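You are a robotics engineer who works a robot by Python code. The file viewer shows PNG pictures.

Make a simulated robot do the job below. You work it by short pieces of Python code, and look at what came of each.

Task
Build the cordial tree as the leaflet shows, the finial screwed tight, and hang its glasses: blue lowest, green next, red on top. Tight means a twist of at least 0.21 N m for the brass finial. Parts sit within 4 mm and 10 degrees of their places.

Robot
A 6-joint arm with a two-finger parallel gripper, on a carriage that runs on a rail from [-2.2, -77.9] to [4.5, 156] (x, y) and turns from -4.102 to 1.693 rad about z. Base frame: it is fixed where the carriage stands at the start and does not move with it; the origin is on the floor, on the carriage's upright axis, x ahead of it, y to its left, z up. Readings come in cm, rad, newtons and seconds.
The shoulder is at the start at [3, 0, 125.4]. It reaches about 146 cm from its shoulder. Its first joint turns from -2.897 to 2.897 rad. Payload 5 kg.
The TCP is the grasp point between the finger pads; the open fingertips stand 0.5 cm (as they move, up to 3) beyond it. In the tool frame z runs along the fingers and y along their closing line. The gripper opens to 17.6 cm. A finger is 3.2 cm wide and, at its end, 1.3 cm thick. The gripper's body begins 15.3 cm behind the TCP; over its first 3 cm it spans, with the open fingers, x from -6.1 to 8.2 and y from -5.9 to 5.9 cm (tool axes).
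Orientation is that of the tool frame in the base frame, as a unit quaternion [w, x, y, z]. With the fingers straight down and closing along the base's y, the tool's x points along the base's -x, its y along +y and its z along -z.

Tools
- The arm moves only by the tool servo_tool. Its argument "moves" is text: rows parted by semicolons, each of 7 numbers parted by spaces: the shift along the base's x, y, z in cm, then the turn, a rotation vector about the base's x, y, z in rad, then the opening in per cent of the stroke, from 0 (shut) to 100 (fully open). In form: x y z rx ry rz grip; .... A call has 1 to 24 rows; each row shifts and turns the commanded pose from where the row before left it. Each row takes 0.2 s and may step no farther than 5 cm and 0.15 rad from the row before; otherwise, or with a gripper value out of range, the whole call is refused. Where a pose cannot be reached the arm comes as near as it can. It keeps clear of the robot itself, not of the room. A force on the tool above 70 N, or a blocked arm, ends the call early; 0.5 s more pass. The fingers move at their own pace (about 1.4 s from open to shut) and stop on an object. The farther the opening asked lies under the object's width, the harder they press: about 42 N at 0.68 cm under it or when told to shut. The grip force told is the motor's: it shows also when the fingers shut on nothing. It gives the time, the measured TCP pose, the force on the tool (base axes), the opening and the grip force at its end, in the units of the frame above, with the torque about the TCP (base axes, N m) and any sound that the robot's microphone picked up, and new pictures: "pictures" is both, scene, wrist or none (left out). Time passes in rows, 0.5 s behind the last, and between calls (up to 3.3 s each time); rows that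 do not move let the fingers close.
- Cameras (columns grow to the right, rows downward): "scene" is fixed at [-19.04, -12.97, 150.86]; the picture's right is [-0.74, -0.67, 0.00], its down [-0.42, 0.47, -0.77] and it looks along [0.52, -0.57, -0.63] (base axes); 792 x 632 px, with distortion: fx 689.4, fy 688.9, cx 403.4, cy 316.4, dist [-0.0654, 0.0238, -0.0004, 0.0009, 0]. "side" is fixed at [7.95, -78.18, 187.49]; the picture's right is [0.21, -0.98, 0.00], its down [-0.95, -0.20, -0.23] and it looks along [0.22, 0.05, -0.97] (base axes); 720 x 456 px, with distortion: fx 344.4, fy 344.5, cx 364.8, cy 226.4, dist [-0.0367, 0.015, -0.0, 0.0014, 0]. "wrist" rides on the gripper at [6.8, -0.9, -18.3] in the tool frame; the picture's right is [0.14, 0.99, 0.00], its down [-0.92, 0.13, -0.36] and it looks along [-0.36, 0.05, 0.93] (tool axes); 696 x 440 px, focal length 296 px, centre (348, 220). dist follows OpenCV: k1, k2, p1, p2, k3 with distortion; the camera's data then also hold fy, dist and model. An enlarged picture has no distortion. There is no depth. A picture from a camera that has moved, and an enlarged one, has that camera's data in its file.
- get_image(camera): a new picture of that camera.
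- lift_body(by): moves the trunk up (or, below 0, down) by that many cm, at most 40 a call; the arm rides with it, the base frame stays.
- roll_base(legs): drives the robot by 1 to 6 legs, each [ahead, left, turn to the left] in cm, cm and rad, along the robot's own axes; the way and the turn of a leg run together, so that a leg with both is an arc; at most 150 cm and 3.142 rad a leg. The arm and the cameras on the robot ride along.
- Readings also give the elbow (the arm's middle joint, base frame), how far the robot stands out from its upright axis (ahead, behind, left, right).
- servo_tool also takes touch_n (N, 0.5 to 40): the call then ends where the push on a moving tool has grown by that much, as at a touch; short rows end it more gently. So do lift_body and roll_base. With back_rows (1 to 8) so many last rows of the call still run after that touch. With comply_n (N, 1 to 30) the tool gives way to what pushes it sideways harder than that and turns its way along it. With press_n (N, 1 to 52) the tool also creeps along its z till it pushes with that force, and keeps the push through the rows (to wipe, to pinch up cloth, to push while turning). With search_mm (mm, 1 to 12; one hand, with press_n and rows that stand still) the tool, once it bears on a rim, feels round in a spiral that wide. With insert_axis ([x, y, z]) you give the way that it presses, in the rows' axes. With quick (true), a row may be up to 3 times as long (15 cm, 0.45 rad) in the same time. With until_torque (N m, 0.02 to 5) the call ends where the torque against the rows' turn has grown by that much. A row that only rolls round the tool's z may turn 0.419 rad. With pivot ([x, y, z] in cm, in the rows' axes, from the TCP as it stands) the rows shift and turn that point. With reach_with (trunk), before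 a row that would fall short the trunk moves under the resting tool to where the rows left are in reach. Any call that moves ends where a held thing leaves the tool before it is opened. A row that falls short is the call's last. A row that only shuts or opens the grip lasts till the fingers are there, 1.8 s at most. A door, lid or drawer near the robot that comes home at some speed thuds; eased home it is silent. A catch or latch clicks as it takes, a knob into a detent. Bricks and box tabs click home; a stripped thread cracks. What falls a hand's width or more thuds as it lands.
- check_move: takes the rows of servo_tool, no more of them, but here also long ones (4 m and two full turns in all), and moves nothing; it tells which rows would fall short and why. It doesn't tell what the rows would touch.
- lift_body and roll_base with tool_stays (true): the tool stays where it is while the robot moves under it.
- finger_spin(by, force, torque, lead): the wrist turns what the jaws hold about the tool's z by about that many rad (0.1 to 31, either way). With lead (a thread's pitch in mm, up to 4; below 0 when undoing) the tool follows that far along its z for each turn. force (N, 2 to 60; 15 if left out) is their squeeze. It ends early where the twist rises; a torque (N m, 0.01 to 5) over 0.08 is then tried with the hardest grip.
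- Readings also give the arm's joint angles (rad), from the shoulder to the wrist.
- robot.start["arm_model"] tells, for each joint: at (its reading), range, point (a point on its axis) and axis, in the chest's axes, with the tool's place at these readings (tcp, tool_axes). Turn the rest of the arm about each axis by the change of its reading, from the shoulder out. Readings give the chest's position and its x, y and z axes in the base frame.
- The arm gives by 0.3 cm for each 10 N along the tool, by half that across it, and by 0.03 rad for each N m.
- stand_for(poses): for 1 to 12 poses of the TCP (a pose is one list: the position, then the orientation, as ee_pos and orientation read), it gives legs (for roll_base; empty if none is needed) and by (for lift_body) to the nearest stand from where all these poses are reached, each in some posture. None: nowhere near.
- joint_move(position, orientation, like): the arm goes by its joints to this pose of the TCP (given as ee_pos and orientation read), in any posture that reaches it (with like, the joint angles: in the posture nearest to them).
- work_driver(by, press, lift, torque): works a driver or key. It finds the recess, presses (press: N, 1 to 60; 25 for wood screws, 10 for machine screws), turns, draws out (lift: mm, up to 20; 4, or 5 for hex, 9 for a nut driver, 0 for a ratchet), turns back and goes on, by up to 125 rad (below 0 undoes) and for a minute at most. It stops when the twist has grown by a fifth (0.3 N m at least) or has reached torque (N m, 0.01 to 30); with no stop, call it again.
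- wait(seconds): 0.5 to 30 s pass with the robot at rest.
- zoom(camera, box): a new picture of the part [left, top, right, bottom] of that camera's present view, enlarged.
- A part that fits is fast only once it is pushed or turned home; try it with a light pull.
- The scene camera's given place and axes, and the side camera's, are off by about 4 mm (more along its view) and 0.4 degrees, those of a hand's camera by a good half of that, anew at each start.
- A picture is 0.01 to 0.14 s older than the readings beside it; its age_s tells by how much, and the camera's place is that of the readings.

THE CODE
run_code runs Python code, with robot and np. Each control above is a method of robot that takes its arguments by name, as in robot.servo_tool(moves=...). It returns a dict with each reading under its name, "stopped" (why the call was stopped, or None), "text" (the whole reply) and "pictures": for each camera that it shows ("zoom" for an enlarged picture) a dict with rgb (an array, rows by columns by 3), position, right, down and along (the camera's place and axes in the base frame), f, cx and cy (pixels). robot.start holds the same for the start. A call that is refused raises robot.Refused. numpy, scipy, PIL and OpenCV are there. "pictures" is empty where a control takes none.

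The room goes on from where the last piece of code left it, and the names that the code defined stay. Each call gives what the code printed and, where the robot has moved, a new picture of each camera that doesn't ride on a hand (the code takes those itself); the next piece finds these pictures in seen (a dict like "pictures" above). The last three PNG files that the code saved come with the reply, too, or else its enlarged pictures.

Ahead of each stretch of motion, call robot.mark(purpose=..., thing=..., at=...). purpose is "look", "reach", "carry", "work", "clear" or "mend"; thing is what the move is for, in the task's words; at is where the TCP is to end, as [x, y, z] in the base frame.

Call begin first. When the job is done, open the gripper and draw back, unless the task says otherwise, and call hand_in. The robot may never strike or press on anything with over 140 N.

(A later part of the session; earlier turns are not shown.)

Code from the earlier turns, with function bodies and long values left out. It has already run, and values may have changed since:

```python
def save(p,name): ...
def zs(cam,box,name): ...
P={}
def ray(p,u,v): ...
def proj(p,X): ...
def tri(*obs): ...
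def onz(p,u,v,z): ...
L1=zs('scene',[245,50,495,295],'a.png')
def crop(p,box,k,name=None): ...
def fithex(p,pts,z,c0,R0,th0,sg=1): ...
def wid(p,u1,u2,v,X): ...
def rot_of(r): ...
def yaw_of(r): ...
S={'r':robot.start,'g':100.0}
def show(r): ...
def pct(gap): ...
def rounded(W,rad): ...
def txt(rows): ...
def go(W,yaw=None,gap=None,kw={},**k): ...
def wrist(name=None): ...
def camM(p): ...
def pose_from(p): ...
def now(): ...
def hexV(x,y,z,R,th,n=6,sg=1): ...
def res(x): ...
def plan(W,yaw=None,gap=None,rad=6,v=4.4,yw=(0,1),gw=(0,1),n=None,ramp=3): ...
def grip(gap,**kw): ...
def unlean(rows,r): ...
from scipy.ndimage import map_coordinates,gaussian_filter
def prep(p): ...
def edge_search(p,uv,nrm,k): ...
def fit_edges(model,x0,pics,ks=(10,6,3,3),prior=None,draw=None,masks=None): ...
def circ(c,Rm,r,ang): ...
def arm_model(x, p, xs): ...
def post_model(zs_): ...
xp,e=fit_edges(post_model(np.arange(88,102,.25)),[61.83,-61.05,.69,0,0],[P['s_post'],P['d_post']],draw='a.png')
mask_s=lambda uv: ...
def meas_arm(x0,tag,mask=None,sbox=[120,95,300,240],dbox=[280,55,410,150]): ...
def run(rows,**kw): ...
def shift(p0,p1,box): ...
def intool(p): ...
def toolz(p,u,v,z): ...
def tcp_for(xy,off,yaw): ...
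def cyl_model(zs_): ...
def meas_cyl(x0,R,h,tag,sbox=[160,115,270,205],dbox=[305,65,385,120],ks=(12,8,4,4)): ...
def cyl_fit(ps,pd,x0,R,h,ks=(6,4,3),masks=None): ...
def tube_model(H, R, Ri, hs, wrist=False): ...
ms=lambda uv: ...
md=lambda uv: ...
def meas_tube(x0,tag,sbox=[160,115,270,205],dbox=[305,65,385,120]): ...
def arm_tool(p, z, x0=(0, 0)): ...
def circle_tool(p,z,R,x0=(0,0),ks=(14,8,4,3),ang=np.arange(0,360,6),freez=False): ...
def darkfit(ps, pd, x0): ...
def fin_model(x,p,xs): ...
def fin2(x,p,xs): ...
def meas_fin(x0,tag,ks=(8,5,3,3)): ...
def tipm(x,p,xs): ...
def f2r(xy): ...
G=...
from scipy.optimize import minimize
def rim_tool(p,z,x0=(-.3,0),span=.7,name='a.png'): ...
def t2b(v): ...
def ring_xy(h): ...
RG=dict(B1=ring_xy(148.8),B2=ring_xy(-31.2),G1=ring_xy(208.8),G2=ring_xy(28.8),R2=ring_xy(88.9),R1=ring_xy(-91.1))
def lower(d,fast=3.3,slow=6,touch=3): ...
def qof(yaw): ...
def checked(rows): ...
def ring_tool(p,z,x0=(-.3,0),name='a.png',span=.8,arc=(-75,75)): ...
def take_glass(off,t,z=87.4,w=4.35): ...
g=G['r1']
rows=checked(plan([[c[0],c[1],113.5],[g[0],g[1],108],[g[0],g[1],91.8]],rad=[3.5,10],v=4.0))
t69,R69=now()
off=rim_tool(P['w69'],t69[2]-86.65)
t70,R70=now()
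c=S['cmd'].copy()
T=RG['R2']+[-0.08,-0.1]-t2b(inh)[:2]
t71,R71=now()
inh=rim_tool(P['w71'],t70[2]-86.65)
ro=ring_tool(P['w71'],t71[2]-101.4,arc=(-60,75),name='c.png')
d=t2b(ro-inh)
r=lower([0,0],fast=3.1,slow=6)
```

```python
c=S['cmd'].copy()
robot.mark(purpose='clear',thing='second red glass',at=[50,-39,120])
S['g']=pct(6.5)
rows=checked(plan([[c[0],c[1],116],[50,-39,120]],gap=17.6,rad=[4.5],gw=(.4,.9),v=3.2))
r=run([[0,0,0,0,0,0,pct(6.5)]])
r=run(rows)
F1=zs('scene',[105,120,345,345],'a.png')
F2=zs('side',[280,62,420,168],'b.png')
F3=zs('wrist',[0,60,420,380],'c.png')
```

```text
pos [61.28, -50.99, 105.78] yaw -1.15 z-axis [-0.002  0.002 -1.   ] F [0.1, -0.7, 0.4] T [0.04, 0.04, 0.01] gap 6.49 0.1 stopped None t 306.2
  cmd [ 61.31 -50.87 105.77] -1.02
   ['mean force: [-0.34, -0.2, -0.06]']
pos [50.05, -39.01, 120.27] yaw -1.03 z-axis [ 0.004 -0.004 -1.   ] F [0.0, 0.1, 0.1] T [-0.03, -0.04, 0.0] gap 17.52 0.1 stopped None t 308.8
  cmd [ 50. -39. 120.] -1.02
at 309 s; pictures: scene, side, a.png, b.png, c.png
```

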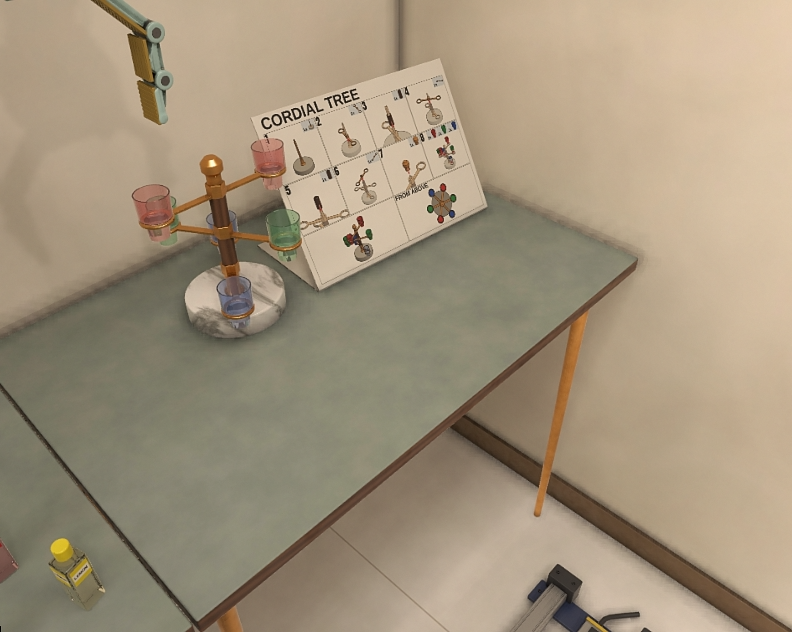

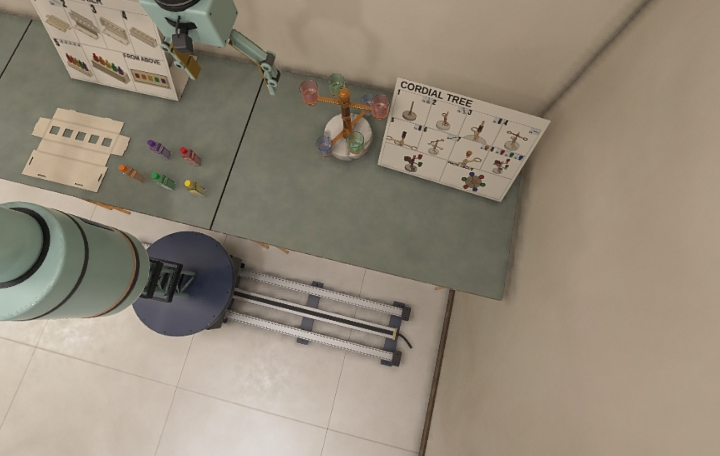

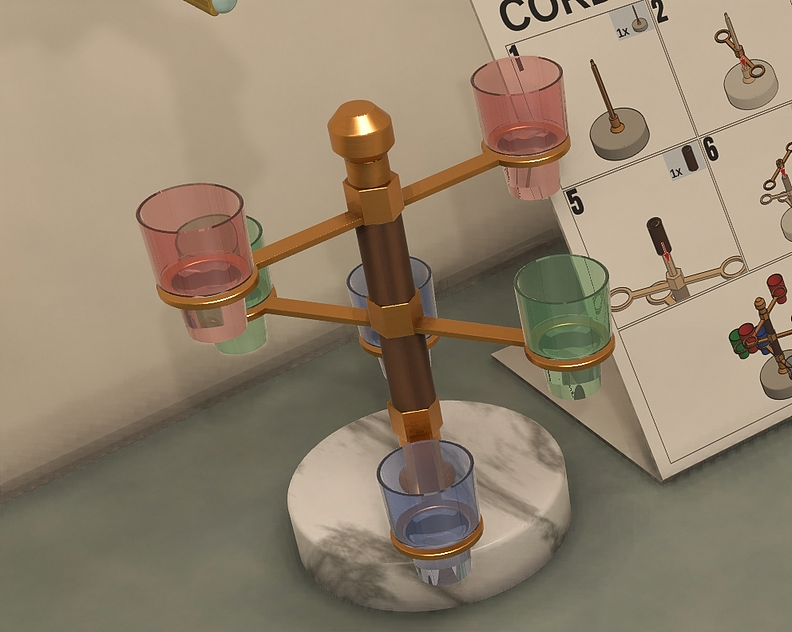

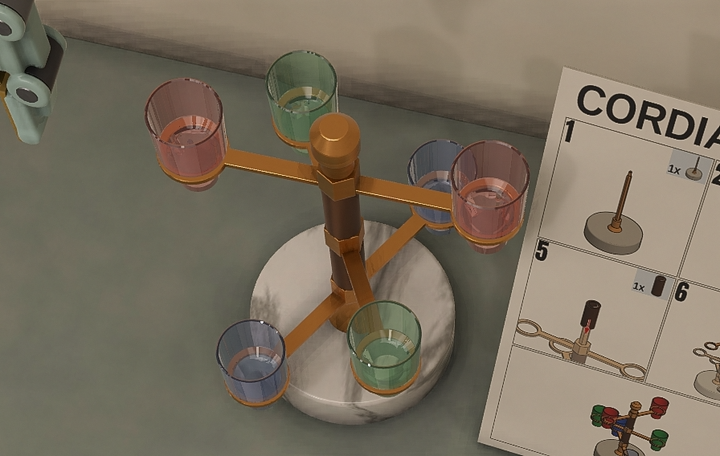

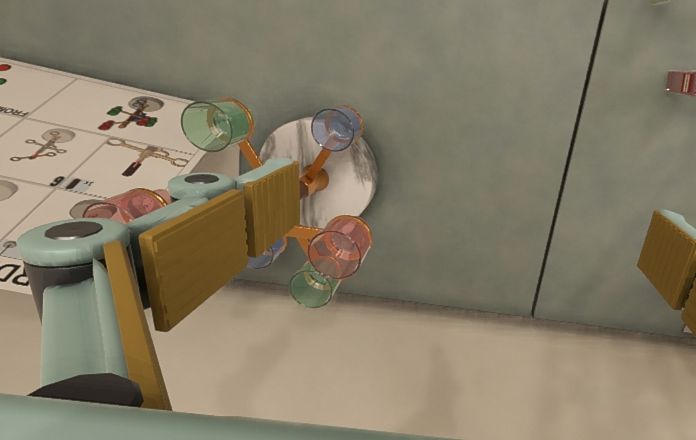

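```python
def rimfit(c0):
    an=np.radians(np.arange(0,360,3));gs=[prep(p).sum(-1) for p in (F1,F2)]
    def sc(x):
        s=0
        for p,gg in zip((F1,F2),gs):
            uv=proj(p,circ(np.array(x),np.eye(3),2.4,an)[0]);n=uv-uv.mean(0);t=np.roll(uv,-1,0)-np.roll(uv,1,0);n=np.stack([t[:,1],-t[:,0]],1);n/=np.linalg.norm(n,axis=1)[:,None]
            f=lambda q:map_coordinates(gg,[q[:,1],q[:,0]],order=1,mode='nearest')
            s+=np.clip(np.minimum(f(uv+3*n),f(uv-3*n))-f(uv),-10,50).mean()
        return -s
    rg=np.arange(-.4,.41,.08);b=min((sc(c0+[a,b_,c_]),a,b_,c_) for a in rg for b_ in rg for c_ in rg)
    o=minimize(sc,c0+b[1:],method='Nelder-Mead',options=dict(initial_simplex=c0+b[1:]+np.vstack([np.zeros(3),.04*np.eye(3)])));return o.x,-o.fun
for n,h,z in (('B1',149.1,86.95),('B2',-30.9,86.95),('G1',209.1,94.05),('G2',29.1,94.05),('R1',-90.8,101.12),('R2',89.2,101.12)):
    zz=z+3.87;c0=np.array([*(xp[:2]+xp[3:5]*(zz-103)/100+10.1*np.array([np.cos(np.radians(h)),np.sin(np.radians(h))])),zz])
    x,s=rimfit(c0);print(n,(x-c0).round(2),round(s,1))
L3=zs('scene',[245,50,495,295],'a.png');print('leaflet shift px',shift(L1,L3,(380,60,660,440)))
zs('scene',[180,145,250,205],'a.png');
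```

```text
B1 [ 0.08 -0.02  0.09] 76.8
B2 [-0.02 -0.01  0.07] 37.3
G1 [-0.03 -0.02  0.05] 59.6
G2 [-0.04 -0.03  0.08] 41.8
R1 [ 0.   -0.01  0.03] 57.8
R2 [-0.04 -0.11  0.08] 66.5
leaflet shift px (array([0.01, 0.01]), 0.991)
at 309 s; pictures: a.png
```

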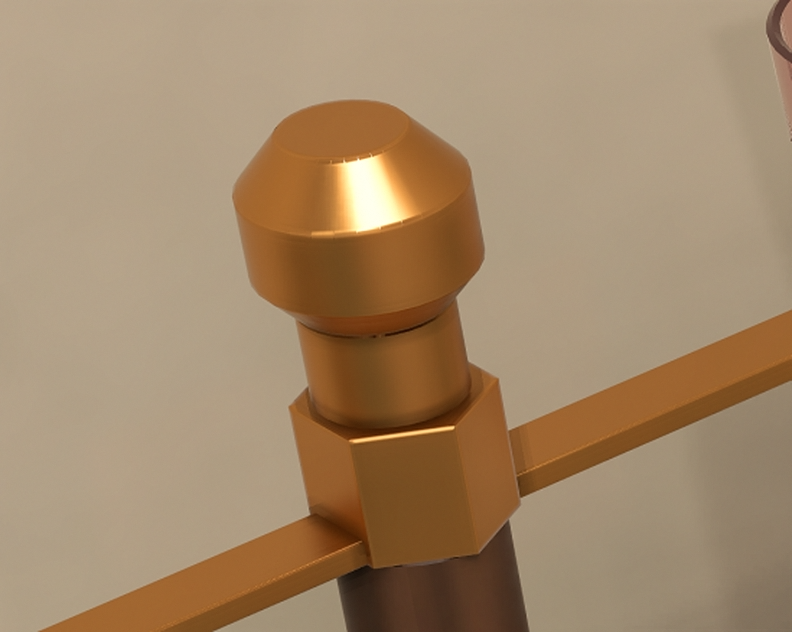

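Request:
hand_in()

```text
Handed in.
```

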